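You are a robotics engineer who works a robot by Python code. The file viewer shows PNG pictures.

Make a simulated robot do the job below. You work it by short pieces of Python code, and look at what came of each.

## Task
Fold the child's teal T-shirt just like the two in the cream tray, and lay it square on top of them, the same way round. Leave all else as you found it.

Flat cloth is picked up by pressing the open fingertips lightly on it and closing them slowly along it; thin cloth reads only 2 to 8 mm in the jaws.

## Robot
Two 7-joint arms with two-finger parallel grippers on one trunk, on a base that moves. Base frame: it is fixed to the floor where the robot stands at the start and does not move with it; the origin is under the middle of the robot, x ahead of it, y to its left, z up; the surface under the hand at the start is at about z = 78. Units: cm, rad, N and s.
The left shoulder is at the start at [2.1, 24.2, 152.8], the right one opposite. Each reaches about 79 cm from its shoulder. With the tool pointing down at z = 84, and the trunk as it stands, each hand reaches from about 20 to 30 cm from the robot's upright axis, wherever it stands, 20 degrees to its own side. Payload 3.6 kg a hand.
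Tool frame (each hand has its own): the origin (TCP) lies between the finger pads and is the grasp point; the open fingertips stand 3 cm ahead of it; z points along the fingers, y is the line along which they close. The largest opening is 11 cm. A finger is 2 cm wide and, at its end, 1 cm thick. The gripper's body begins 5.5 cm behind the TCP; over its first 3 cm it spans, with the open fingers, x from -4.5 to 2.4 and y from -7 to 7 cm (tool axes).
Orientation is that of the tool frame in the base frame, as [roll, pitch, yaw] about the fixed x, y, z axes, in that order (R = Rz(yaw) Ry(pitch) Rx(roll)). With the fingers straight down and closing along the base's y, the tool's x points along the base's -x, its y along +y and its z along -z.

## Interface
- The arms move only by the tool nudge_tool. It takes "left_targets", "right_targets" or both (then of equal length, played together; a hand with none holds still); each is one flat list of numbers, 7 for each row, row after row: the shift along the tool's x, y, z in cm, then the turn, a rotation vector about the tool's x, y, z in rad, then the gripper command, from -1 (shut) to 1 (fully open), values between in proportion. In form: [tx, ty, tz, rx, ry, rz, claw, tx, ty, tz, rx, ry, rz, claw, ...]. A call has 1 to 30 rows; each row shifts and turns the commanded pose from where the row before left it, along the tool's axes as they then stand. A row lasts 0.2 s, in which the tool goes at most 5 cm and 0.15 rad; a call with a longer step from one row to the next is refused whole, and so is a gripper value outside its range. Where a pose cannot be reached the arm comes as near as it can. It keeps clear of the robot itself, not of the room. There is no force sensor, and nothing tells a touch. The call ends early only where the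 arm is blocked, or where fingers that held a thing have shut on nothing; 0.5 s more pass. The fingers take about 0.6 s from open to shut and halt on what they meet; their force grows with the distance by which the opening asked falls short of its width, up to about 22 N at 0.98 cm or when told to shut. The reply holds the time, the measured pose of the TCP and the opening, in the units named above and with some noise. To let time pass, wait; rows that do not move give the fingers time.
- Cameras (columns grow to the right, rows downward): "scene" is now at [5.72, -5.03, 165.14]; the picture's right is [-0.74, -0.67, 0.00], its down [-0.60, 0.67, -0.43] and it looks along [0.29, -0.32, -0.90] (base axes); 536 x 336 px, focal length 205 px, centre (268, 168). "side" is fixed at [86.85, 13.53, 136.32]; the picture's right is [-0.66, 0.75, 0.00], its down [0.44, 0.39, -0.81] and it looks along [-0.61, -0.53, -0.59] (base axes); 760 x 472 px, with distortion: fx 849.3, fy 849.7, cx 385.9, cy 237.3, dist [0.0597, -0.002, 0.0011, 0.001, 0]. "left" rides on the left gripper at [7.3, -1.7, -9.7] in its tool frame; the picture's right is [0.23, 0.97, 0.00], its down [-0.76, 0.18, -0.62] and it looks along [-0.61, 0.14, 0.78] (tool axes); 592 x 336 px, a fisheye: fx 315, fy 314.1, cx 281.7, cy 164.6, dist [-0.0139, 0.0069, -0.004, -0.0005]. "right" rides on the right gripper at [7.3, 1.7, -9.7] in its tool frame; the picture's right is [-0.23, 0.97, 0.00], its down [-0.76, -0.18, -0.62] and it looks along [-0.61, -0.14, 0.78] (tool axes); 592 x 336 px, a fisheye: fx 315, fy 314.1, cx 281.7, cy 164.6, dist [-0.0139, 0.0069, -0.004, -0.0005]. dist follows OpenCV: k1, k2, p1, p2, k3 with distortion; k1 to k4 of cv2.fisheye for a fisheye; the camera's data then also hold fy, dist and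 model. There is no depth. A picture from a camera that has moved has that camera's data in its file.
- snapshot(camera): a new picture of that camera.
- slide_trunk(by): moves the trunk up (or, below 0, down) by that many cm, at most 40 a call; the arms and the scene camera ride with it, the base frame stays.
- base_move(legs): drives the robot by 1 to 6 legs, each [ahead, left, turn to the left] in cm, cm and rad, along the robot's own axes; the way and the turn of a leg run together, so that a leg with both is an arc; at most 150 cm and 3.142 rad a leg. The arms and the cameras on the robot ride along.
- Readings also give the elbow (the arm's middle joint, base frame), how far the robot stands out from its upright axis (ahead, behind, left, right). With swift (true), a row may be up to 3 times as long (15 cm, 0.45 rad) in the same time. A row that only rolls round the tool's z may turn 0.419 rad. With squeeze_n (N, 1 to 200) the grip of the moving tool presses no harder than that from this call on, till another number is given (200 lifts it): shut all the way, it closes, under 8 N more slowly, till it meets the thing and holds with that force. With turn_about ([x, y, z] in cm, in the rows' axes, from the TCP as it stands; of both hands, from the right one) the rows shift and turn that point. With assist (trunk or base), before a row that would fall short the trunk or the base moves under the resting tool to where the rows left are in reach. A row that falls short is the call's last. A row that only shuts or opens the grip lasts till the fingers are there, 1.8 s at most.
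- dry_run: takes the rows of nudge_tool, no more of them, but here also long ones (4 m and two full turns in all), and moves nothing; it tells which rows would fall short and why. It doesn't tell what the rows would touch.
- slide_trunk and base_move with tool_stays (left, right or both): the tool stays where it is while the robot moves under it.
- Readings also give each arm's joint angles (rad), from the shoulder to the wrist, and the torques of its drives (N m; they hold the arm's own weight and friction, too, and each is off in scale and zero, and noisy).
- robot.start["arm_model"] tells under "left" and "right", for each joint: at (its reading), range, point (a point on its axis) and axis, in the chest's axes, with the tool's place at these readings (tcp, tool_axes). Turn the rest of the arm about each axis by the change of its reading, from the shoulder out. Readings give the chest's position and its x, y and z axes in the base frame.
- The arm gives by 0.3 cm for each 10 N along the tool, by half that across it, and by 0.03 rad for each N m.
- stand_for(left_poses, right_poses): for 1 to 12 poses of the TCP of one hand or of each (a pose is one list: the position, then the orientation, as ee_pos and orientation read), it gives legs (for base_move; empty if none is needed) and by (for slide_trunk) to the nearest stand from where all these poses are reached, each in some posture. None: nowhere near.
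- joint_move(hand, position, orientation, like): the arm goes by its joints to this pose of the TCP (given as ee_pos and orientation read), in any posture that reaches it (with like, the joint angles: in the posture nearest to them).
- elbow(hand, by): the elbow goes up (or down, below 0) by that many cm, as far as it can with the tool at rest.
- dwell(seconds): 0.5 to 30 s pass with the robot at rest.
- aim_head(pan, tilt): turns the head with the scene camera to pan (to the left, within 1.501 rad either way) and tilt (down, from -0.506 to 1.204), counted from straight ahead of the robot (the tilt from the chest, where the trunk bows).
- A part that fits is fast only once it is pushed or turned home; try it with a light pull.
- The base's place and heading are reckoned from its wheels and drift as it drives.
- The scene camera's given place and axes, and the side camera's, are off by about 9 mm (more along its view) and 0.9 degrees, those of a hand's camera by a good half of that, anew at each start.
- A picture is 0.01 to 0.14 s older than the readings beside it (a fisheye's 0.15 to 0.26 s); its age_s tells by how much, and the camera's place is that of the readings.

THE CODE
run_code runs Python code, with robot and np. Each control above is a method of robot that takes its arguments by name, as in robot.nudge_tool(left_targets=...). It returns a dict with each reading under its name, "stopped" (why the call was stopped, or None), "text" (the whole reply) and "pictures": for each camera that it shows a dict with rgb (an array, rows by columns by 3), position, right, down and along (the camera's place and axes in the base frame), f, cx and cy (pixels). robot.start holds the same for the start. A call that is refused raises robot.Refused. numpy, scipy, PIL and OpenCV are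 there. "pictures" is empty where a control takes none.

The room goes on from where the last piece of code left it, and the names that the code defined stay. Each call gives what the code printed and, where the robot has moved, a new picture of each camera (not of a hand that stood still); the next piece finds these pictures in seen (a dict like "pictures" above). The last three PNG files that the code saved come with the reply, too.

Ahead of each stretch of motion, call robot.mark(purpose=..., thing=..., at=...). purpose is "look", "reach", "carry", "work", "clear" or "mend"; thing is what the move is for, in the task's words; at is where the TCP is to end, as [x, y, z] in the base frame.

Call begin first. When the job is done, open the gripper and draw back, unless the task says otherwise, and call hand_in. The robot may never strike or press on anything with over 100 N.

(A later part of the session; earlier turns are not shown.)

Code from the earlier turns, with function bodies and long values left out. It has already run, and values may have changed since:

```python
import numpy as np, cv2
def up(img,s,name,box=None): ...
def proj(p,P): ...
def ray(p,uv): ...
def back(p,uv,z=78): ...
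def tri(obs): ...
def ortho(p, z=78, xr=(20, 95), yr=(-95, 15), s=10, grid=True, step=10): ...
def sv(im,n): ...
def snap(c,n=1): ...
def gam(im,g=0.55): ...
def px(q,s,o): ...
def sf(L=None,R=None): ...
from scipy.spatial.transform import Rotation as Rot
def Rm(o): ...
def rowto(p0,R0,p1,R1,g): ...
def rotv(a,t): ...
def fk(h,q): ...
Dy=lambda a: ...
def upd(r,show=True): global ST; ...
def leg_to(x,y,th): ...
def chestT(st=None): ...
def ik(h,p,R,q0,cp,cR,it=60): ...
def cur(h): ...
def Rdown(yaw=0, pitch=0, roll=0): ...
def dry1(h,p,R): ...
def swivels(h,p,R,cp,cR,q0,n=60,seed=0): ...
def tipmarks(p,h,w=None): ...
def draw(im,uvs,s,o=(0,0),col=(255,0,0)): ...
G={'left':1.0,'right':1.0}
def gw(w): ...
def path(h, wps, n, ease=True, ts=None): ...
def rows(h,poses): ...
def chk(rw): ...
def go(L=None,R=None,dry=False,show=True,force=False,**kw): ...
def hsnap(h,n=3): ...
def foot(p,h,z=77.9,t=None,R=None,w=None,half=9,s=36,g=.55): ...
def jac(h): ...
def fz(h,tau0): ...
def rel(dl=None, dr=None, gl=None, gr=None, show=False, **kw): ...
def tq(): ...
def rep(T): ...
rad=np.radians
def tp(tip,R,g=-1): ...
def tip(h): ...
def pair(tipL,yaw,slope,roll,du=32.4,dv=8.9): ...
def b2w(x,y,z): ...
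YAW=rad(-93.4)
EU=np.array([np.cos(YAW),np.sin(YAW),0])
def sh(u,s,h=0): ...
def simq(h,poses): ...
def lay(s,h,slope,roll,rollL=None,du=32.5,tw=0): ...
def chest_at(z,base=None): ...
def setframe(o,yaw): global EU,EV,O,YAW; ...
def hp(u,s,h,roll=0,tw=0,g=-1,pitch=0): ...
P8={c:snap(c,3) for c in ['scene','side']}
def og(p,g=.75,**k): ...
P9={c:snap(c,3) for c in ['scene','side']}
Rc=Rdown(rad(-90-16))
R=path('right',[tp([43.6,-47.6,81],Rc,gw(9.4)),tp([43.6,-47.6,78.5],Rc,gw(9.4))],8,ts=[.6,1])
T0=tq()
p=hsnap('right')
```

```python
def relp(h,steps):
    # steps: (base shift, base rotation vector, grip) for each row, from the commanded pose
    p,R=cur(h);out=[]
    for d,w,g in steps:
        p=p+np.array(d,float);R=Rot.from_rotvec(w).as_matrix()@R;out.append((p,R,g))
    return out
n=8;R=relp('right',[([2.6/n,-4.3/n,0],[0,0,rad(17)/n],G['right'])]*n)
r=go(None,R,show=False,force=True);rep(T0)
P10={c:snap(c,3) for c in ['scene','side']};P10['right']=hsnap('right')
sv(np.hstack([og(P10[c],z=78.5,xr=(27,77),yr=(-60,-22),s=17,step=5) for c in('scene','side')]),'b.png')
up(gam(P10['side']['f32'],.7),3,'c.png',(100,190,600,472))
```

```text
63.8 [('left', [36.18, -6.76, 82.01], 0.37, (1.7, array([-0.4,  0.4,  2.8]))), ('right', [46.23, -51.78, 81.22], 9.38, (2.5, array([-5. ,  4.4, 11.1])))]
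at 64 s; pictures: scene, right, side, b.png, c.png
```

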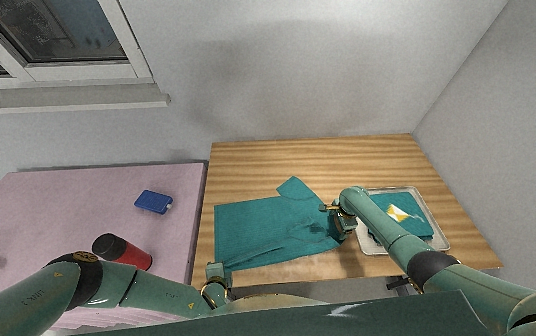

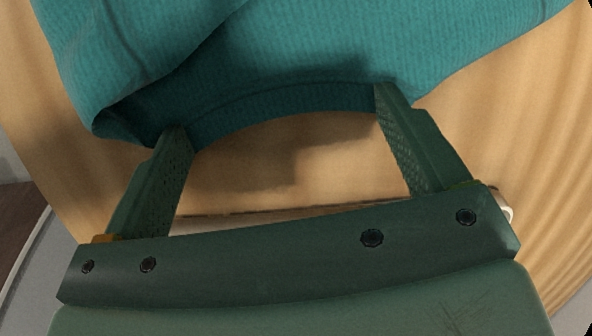

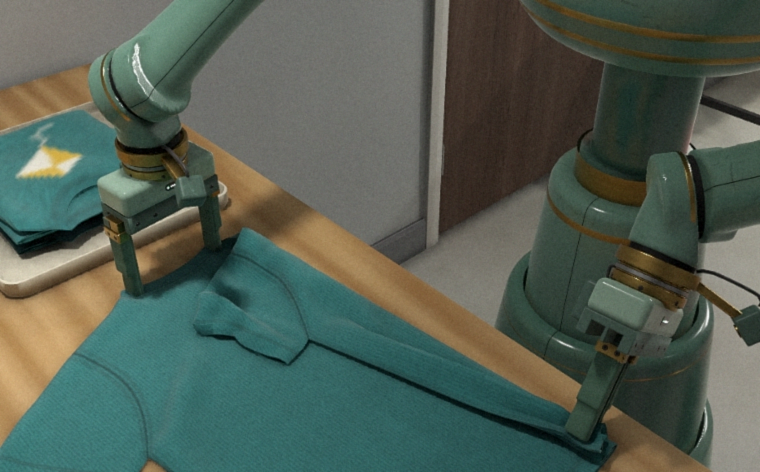

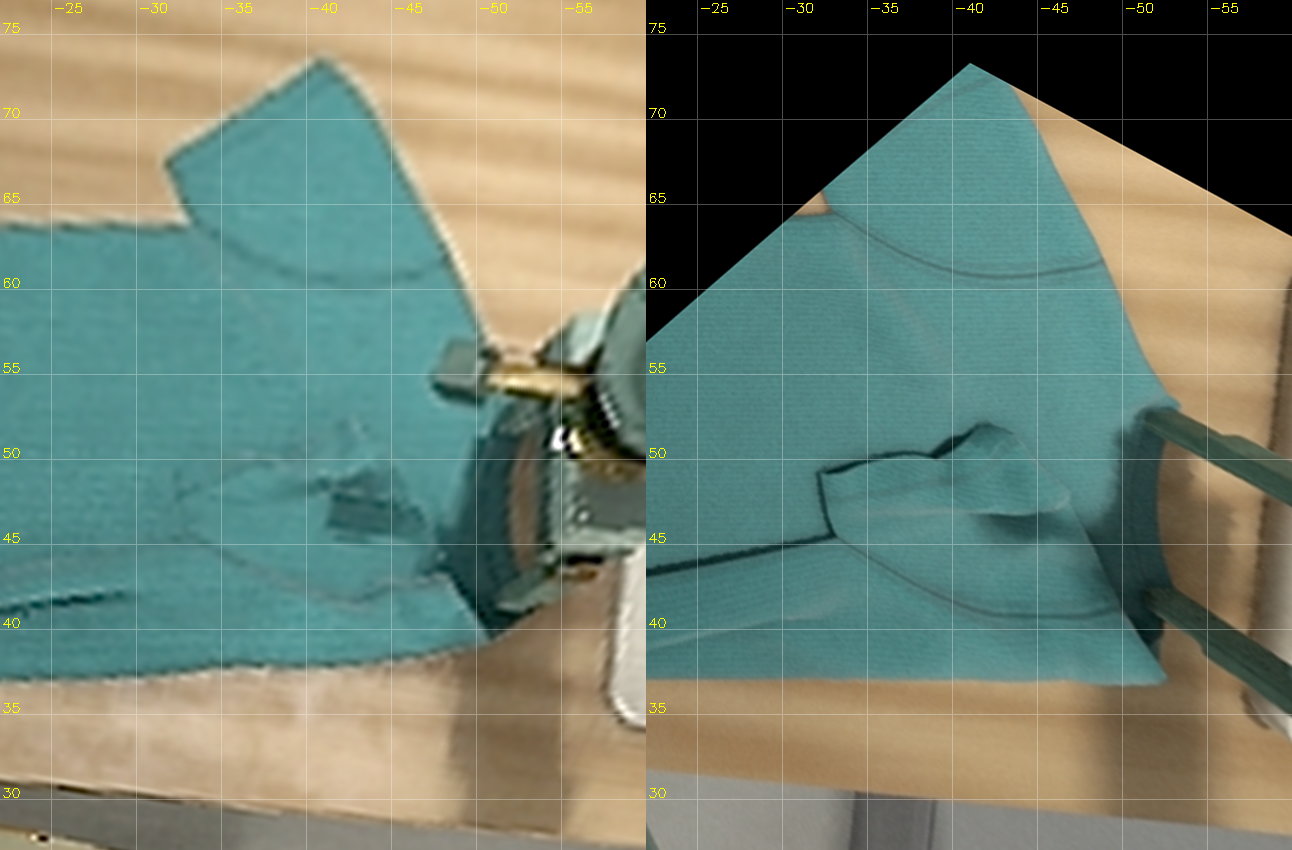

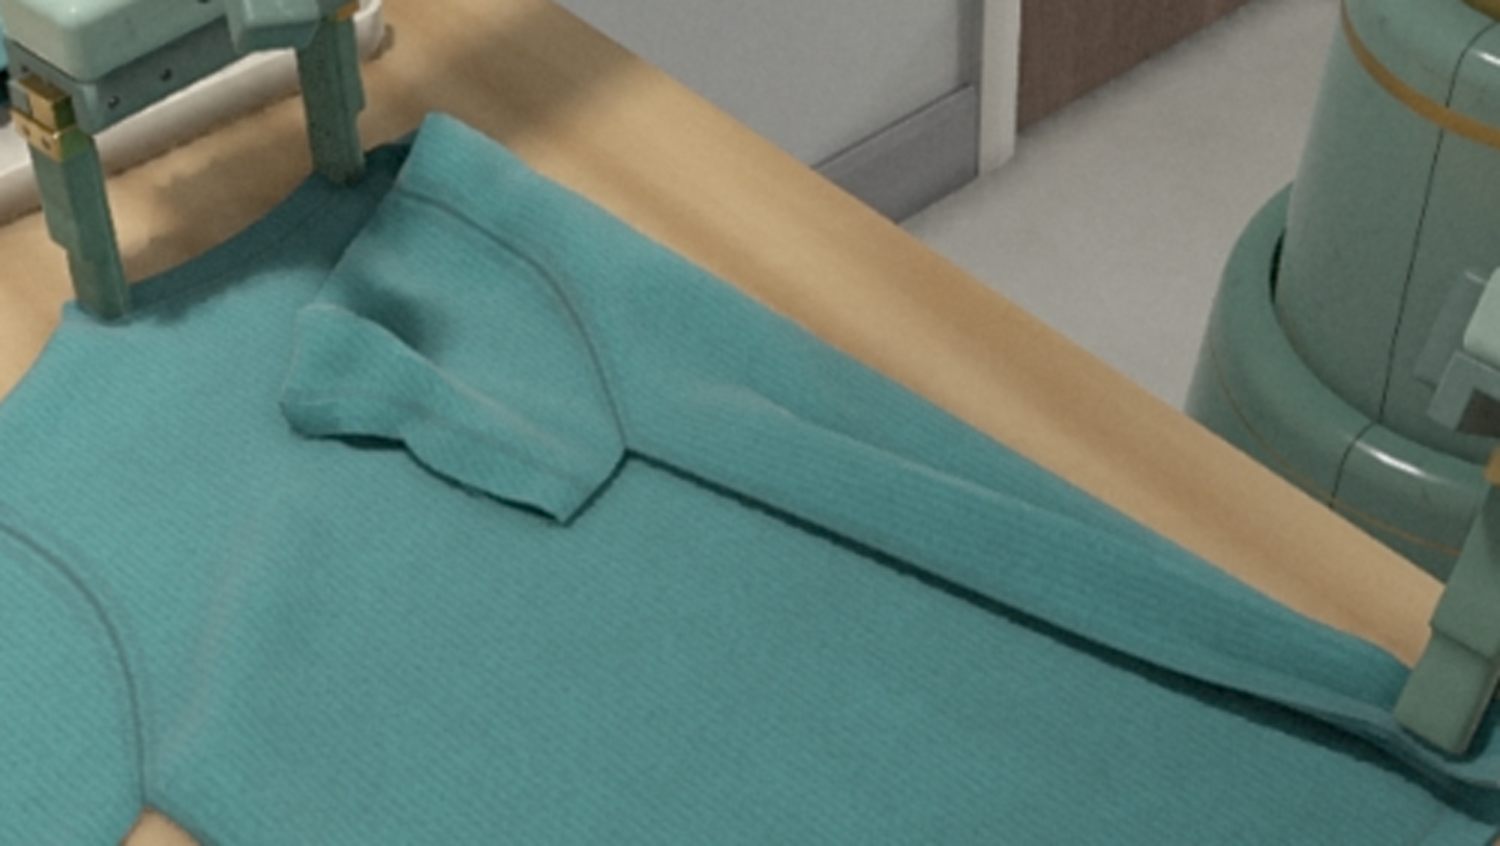

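```python
setframe((45.2,-3.8),-89)
robot.mark(purpose='work',thing="teal T-shirt: spread the first flap flat",at=[47,-41.3,81.5])
Rv=Rdown(YAW)
R=path('right',[tp([46.2,-51.5,81],Rv,gw(8.5)),tp([47.0,-42.5,82.2],Rv,gw(4.8)),tp([47.05,-41.3,81],Rv,gw(4.6))],11,ts=[.27,.8,1])
tl=tip('left')
L=path('left',[tp([tl[0]-.1,tl[1],79.3],Rv)],11)
r=go(L,R,show=False);print(tip('left'),tip('right'))
P11={h:hsnap(h) for h in('left','right')}
sv(np.hstack([foot(P11[h],h,z=78.6,half=10,s=34,g=.75) for h in P11]),'a.png')
```

```text
[37.93977489 -6.79965977 79.30006519] [ 46.91555624 -41.3851023   80.6800413 ]
at 67 s; pictures: scene, right, left, side, a.png
```

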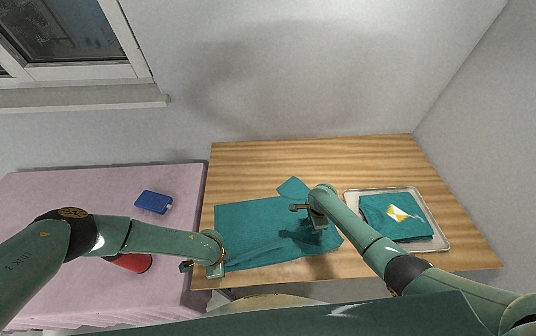

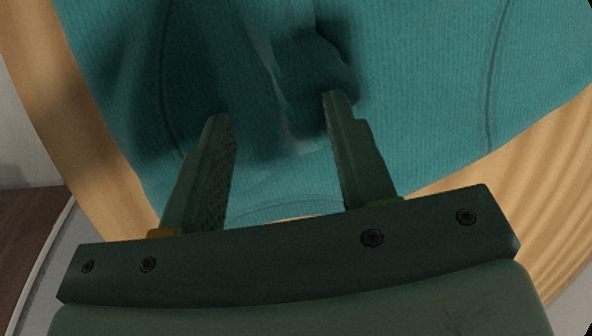

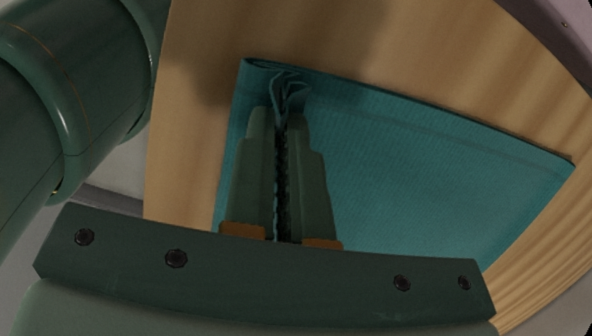

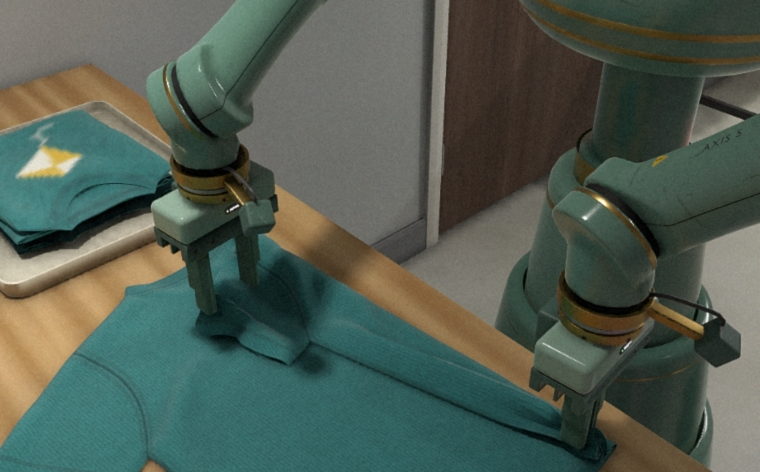

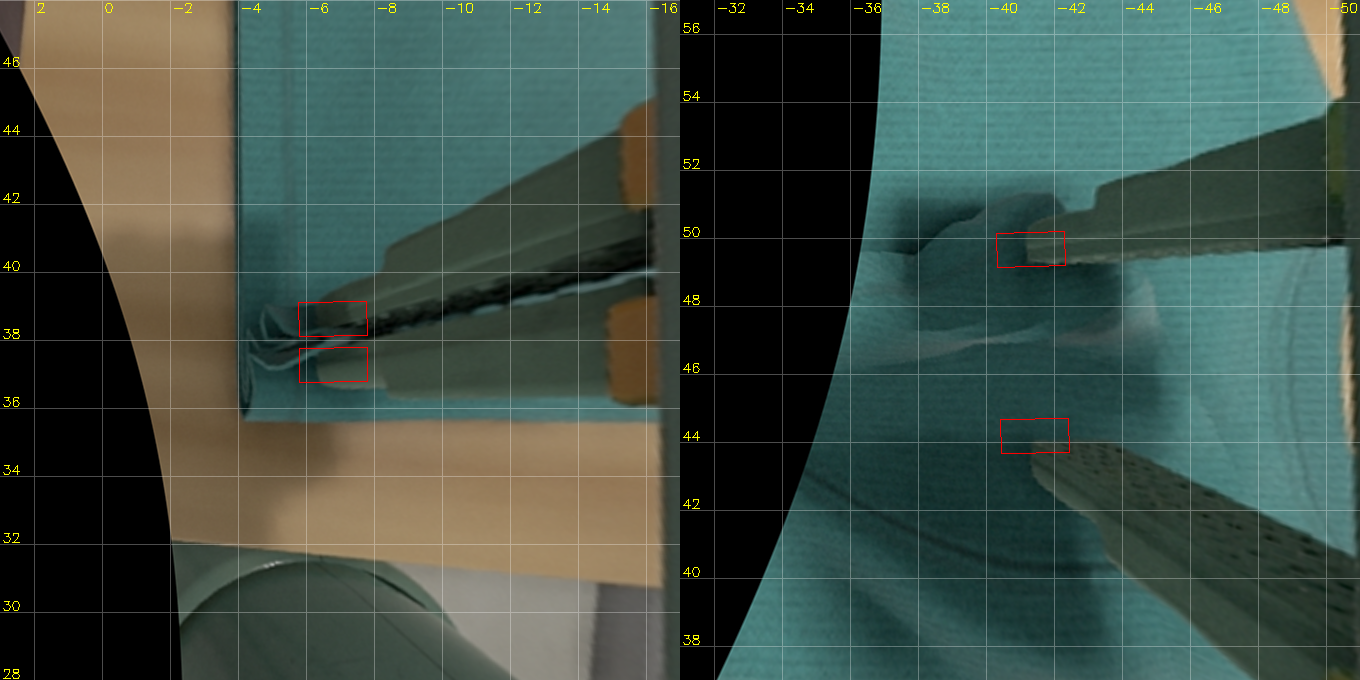

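```python
T0=tq()
rel([[-.1,0,-.3],[-.1,0,-.25],[0,0,-.2],[0,0,-.15]],[[.3,0,-1.0],[.1,0,-.8],[0,0,-.4],[0,0,-.2]]);rep(T0)
```

```text
67.9 [('left', [37.75, -6.81, 81.53], 0.37, (4.1, array([-0.8, -0.5,  4.5]))), ('right', [47.39, -41.4, 81.47], 4.48, (5.6, array([-1.4, -1.3,  8.1])))]
at 68 s; pictures: scene, right, left, side
```

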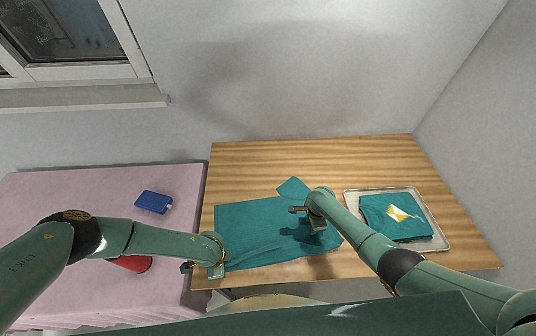

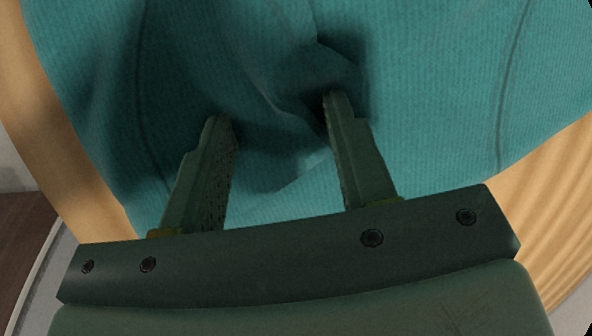

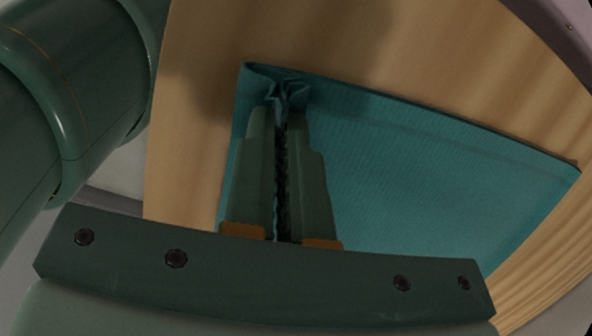

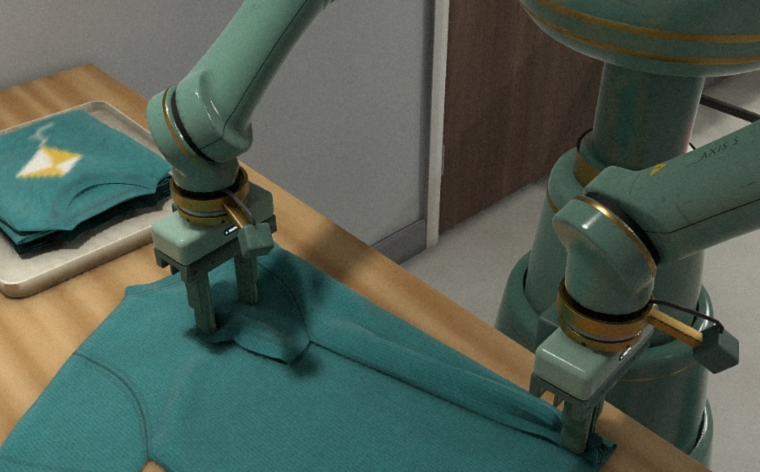

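```python
n=7
gl=[gw(w) for w in np.linspace(0.6,4.9,n+1)[1:]];gr=[gw(w) for w in np.linspace(4.5,7.3,n+1)[1:]]
dl=[[2.25/n,0,0]]*n+[[0,0,.5],[0,0,1.5],[0,0,2]];dr=[[1.4/n,0,0]]*n+[[0,0,.5],[0,0,1.5],[0,0,2]]
rel(dl,dr,gl+gl[-1:]*3,gr+gr[-1:]*3);rep(T0)
P12={c:snap(c,3) for c in ['scene','side']};P12['right']=hsnap('right');P12['left']=hsnap('left')
sv(np.vstack([og(P12[c],z=78.4,xr=(30,76),yr=(-58,2),s=16,step=5) for c in('scene','side')]),'a.png')
sv(np.hstack([og(P12['left'],z=78.3,xr=(30,70),yr=(-30,2),s=20,step=5),og(P12['right'],z=78.3,xr=(30,70),yr=(-58,-26),s=20,step=5)]),'b.png')
```

```text
70.4 [('left', [39.98, -6.76, 85.43], 4.88, (-4.0, array([-1.7,  0.4, -1.3]))), ('right', [48.77, -41.39, 85.3], 7.3, (-1.8, array([-1.5, -0.4,  0.3])))]
at 70 s; pictures: scene, right, left, side, a.png, b.png
```

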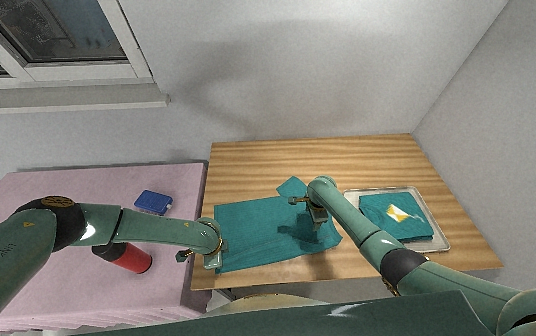

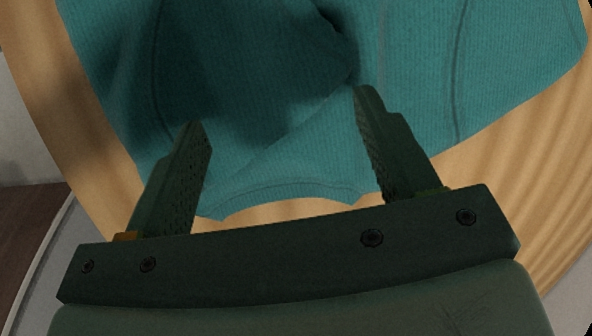

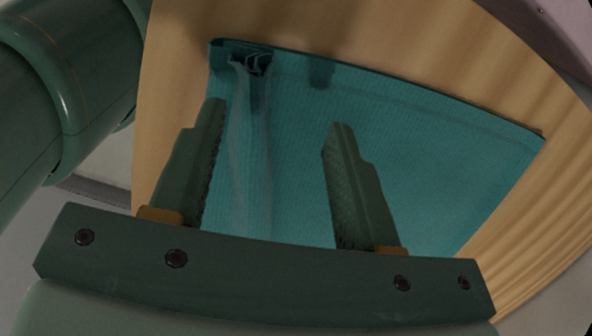

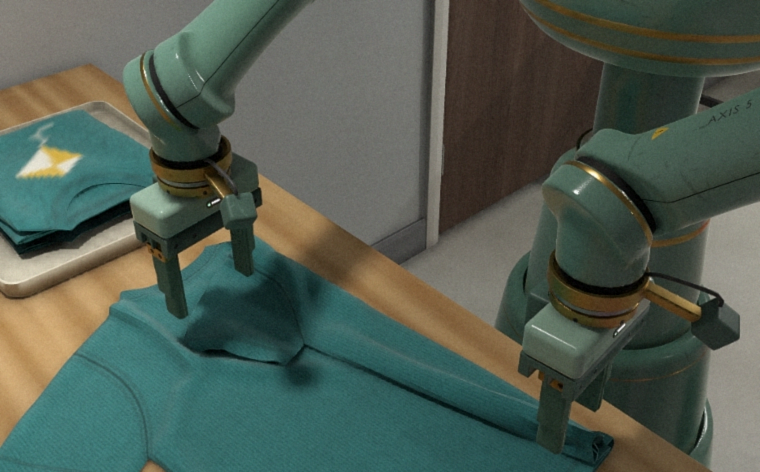

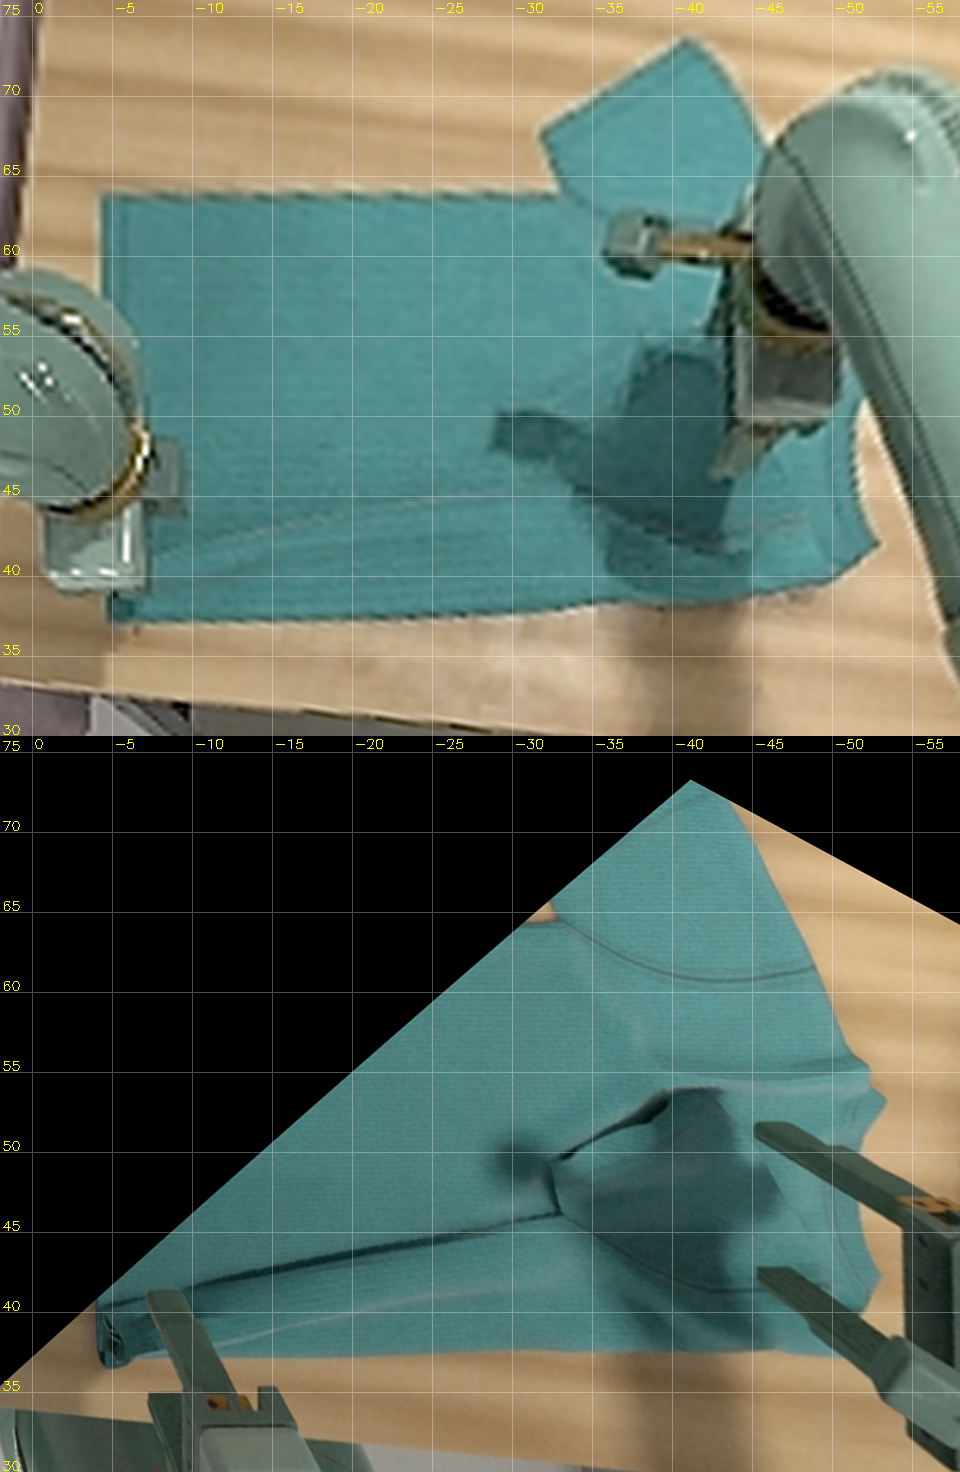

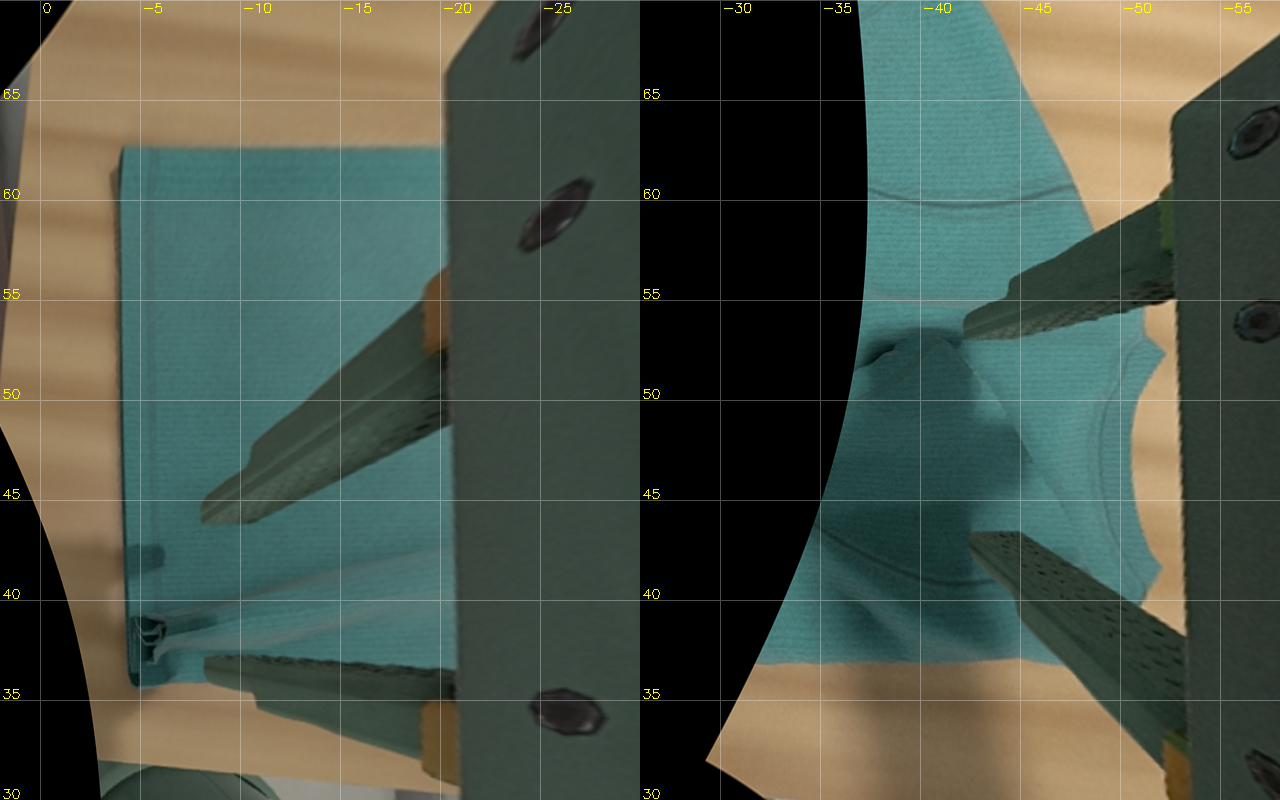

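```python
pl=hsnap('left',8);ps=snap('side',6)
up(gam(pl['f32'],.55),9,'a.png',(180,20,340,130))
up(gam(ps['f32'],.55),9,'b.png',(500,380,650,472))
```

```text
at 70 s; pictures: a.png, b.png
```

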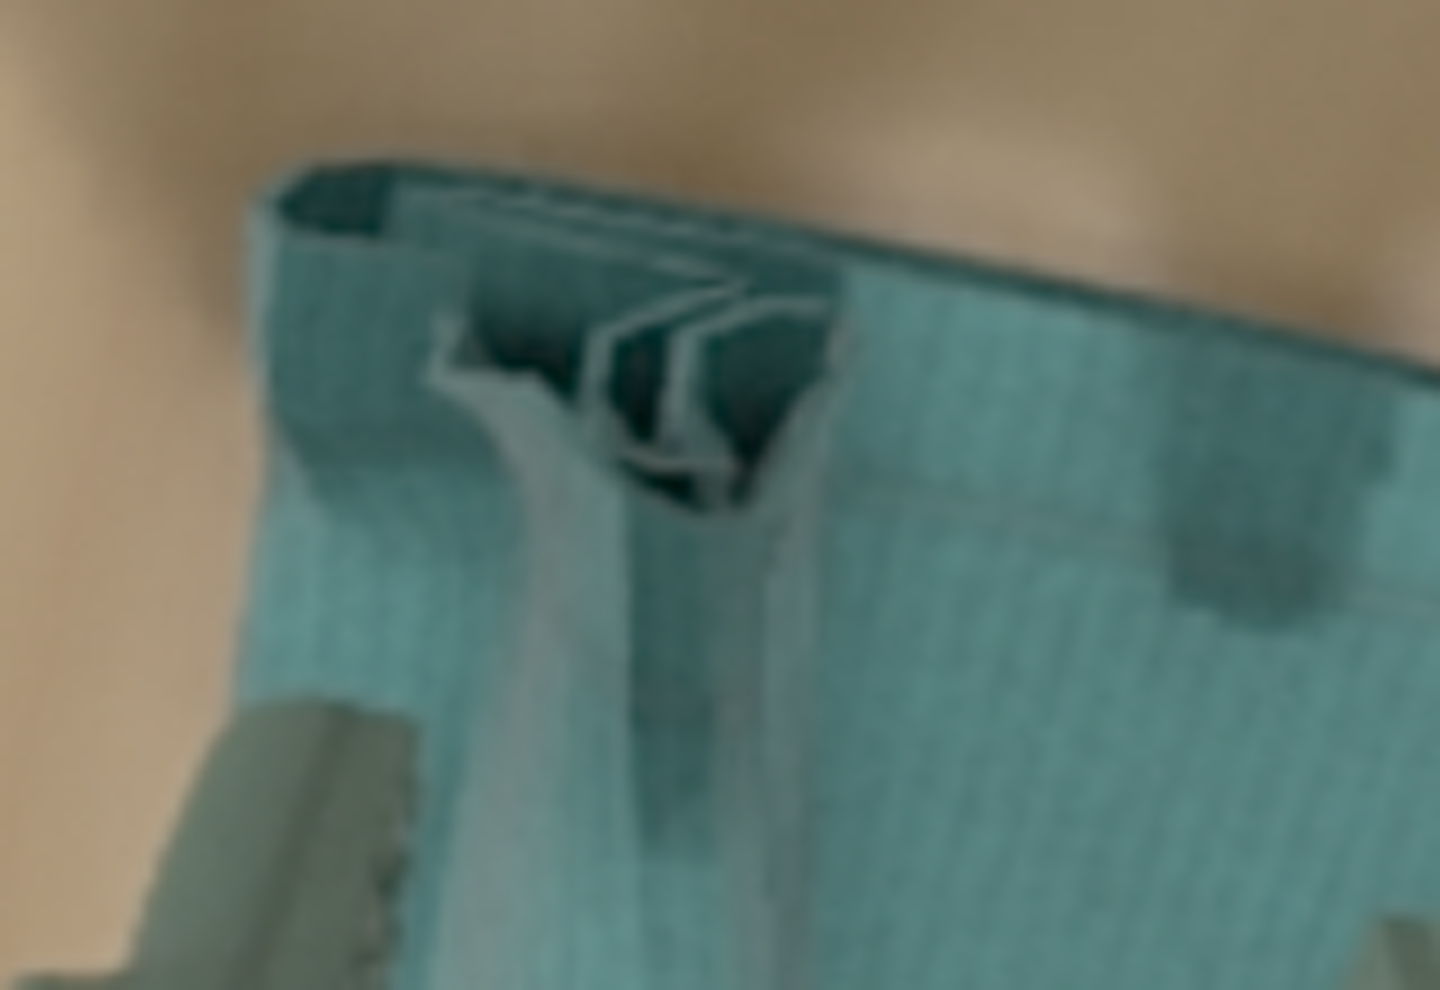

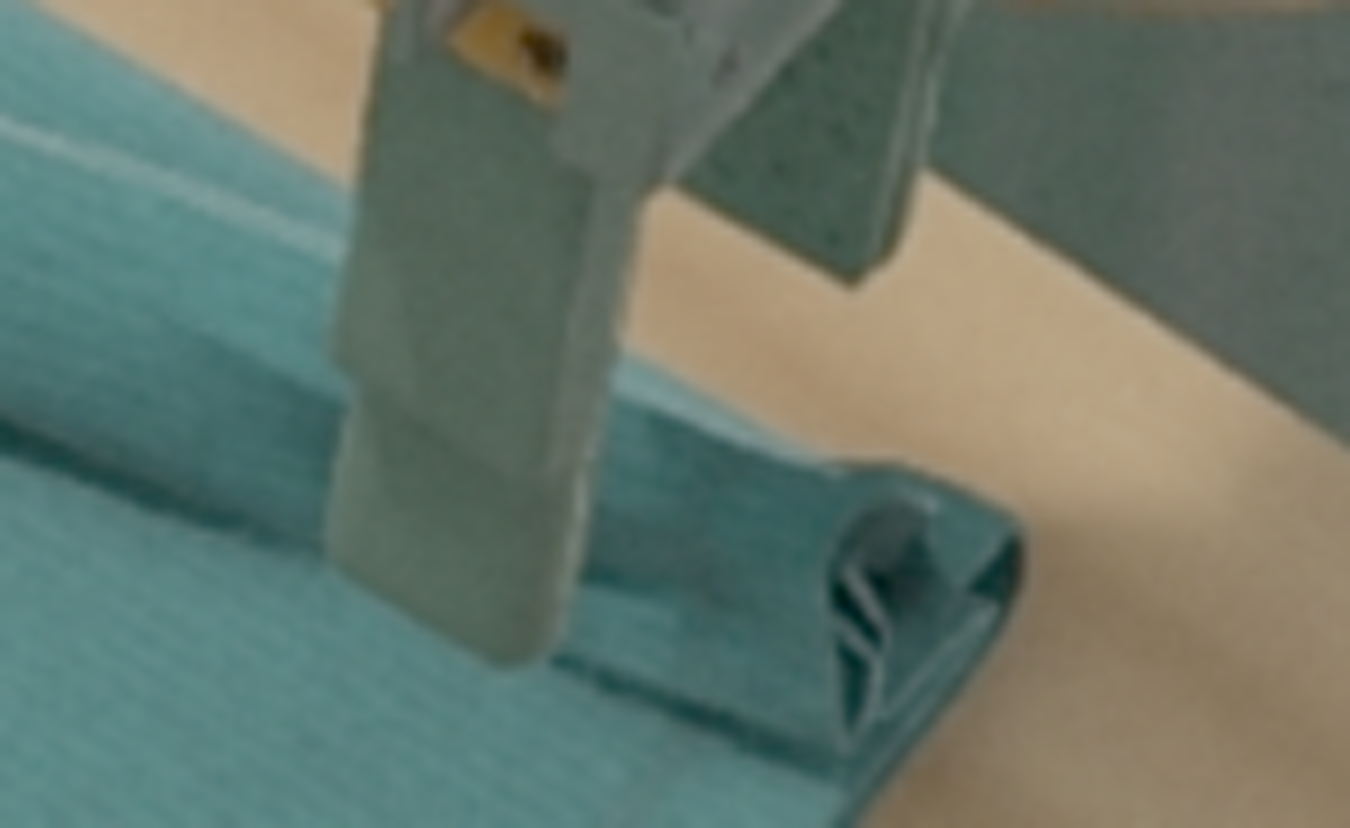

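```python
robot.mark(purpose='mend',thing="teal T-shirt: spread the crimped hem corner",at=[40.2,-7.3,81.5])
Rt=Rdown(YAW,0,rad(-2))   # fingers lean a little toward me, so the outer tip is the lower one
print('outer-inner tip height',(Rt[:,1]*np.sign(Rt[0,1]))[2]*2.5)
L=path('left',[tp([38.1,-7.3,81.2],Rt,gw(1.5)),tp([38.1,-7.3,78.9],Rt,gw(1.5))],8,ts=[.6,1])
r=go(L,None,show=False);T0=tq();rep(T0)
rel([[0,0,-.35],[0,0,-.3]]);rep(T0)
pl=hsnap('left',4);up(gam(pl['f32'],.55),6,'a.png',(200,30,400,180))
```

```text
outer-inner tip height -0.08724874175625211
72.4 [('left', [38.18, -7.34, 81.91], 1.5, (-0.0, array([-0., -0., -0.]))), ('right', [48.74, -41.4, 85.29], 7.3, (-0.0, array([-0., -0., -0.])))]
73.2 [('left', [38.19, -7.39, 81.47], 1.5, (6.9, array([-0.9,  1.2,  9.7]))), ('right', [48.72, -41.4, 85.3], 7.3, (0.1, array([-0.8, -0.4,  1.4])))]
at 73 s; pictures: scene, left, side, a.png
```

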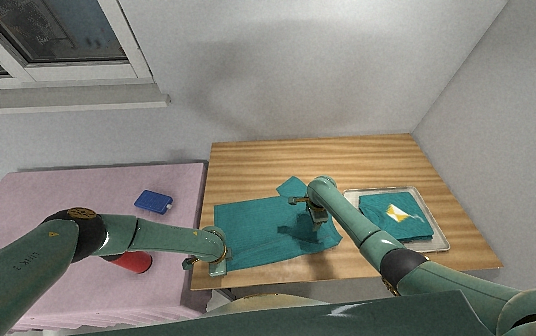

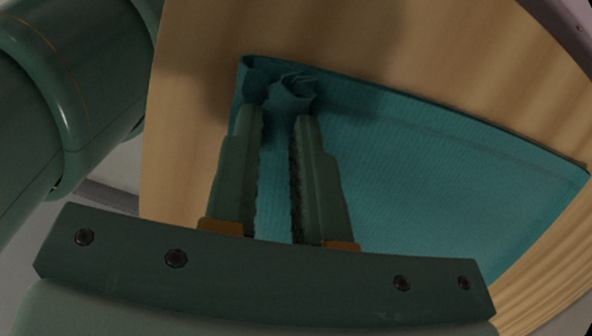

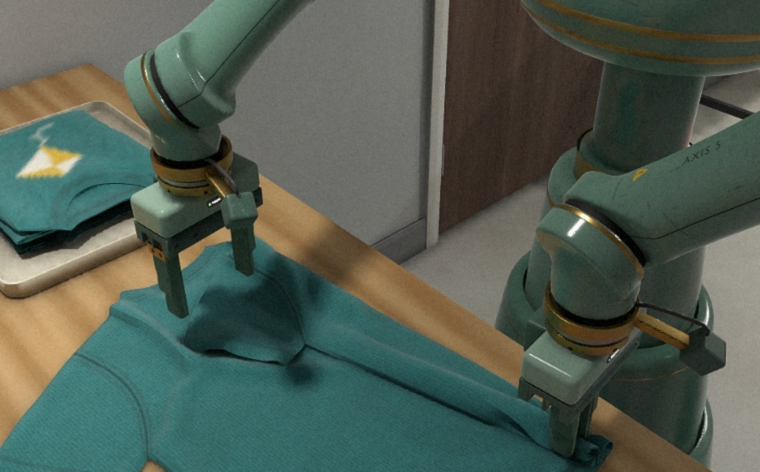

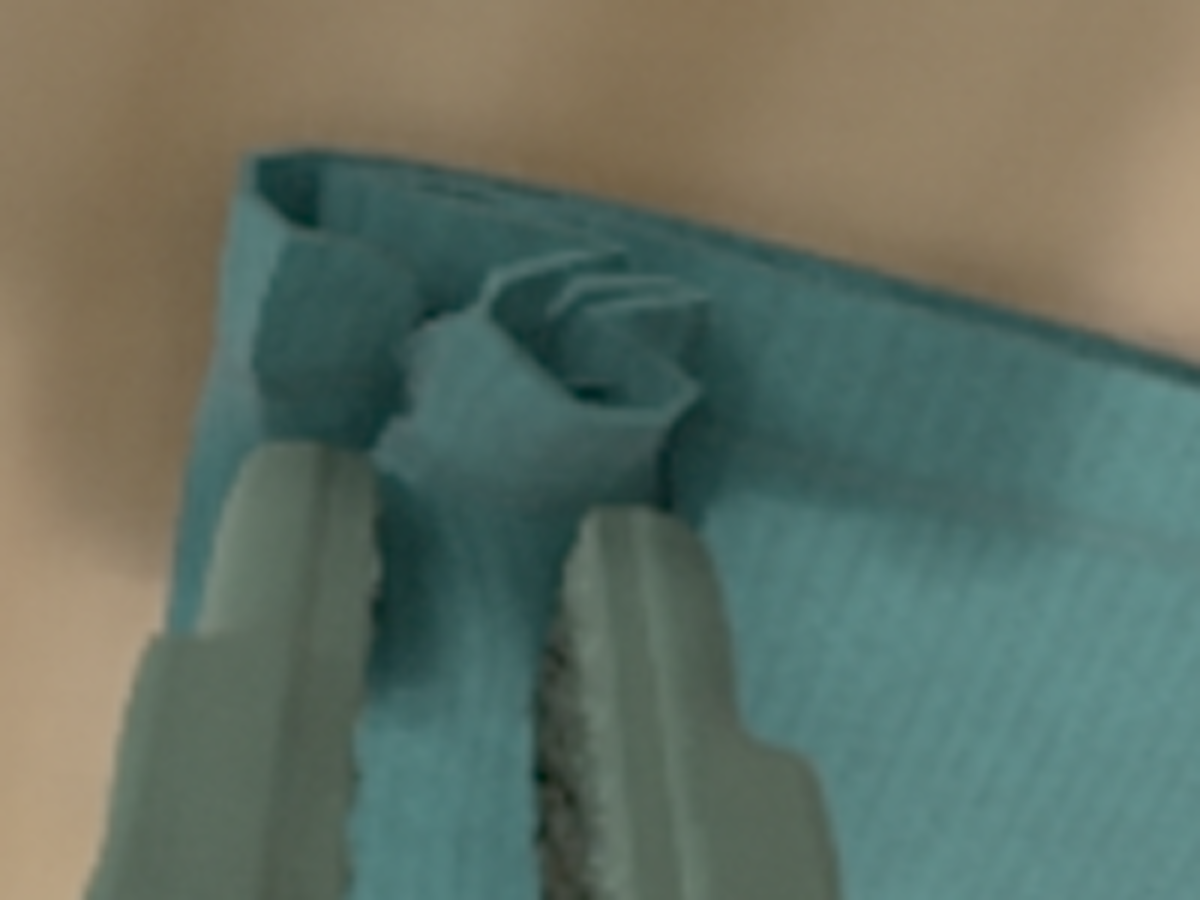

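```python
n=7;ws=np.linspace(1.5,5.5,n+1)[1:]
L=relp('left',[([2.0/n,0,0],EU*rad(1.3)/n,gw(w)) for w in ws])
r=go(L,None,show=False,force=True);rep(T0)
pl=hsnap('left',4);up(gam(pl['f32'],.55),5,'a.png',(160,20,440,200))
```

```text
75.2 [('left', [40.22, -7.42, 81.37], 5.42, (1.1, array([-2.1,  1.7,  6. ]))), ('right', [48.73, -41.39, 85.29], 7.3, (0.1, array([ 1.1,  0. , -1.4])))]
at 75 s; pictures: scene, left, side, a.png
```

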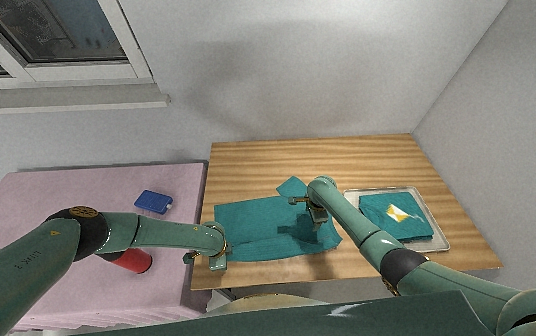

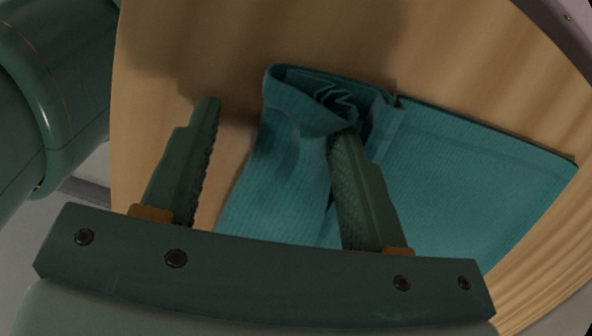

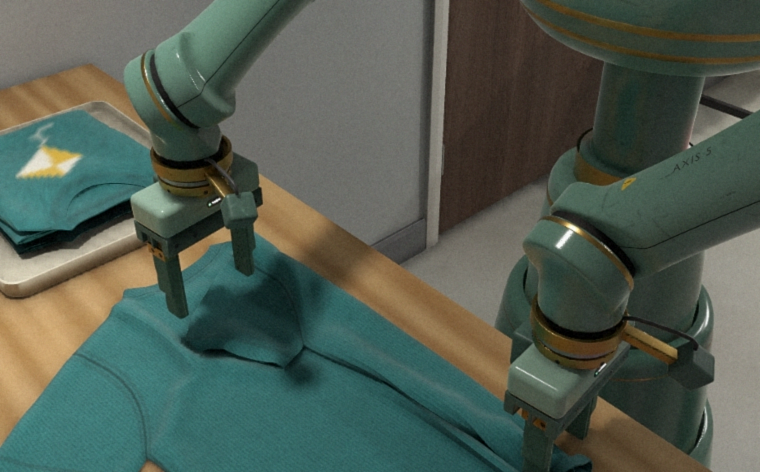

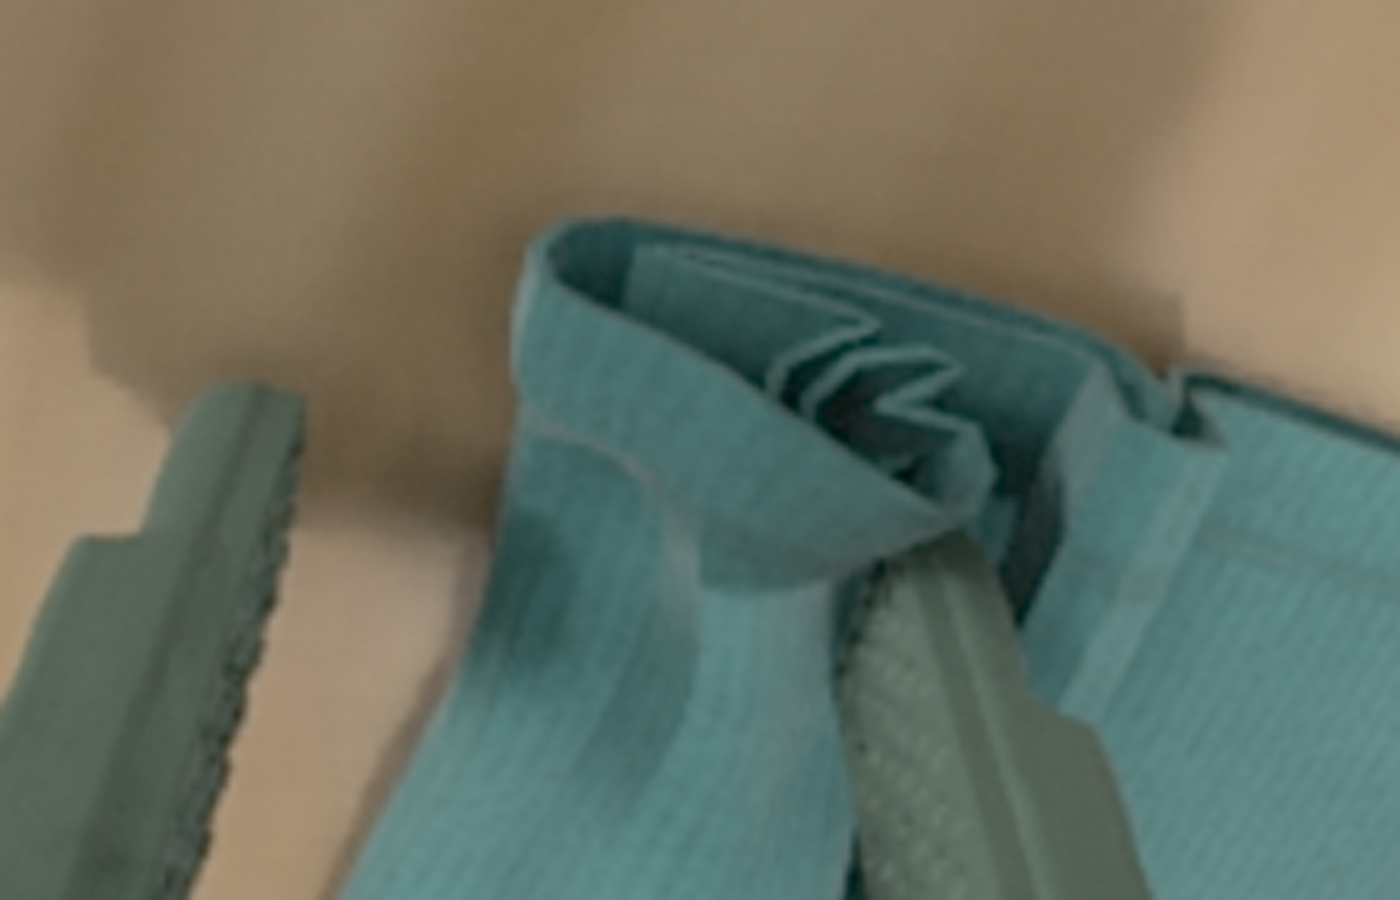

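```python
n=6
rel([[-3.8/n,0,0]]*n+[[0,0,.5],[0,0,1.5],[0,0,2]]);rep(T0)
pl=hsnap('left',6);ps=snap('side',4)
up(gam(pl['f32'],.55),6,'a.png',(200,10,430,170))
up(gam(ps['f32'],.55),6,'b.png',(420,350,650,472))
sv(og(pl,z=78.3,xr=(30,66),yr=(-24,0),s=26,step=2),'c.png')
```

```text
77.6 [('left', [36.46, -7.32, 85.2], 5.46, (-0.8, array([0.3, 2. , 1.3]))), ('right', [48.76, -41.39, 85.29], 7.3, (0.1, array([ 0.9, -0.1, -1.1])))]
at 78 s; pictures: scene, left, side, a.png, b.png, c.png
```

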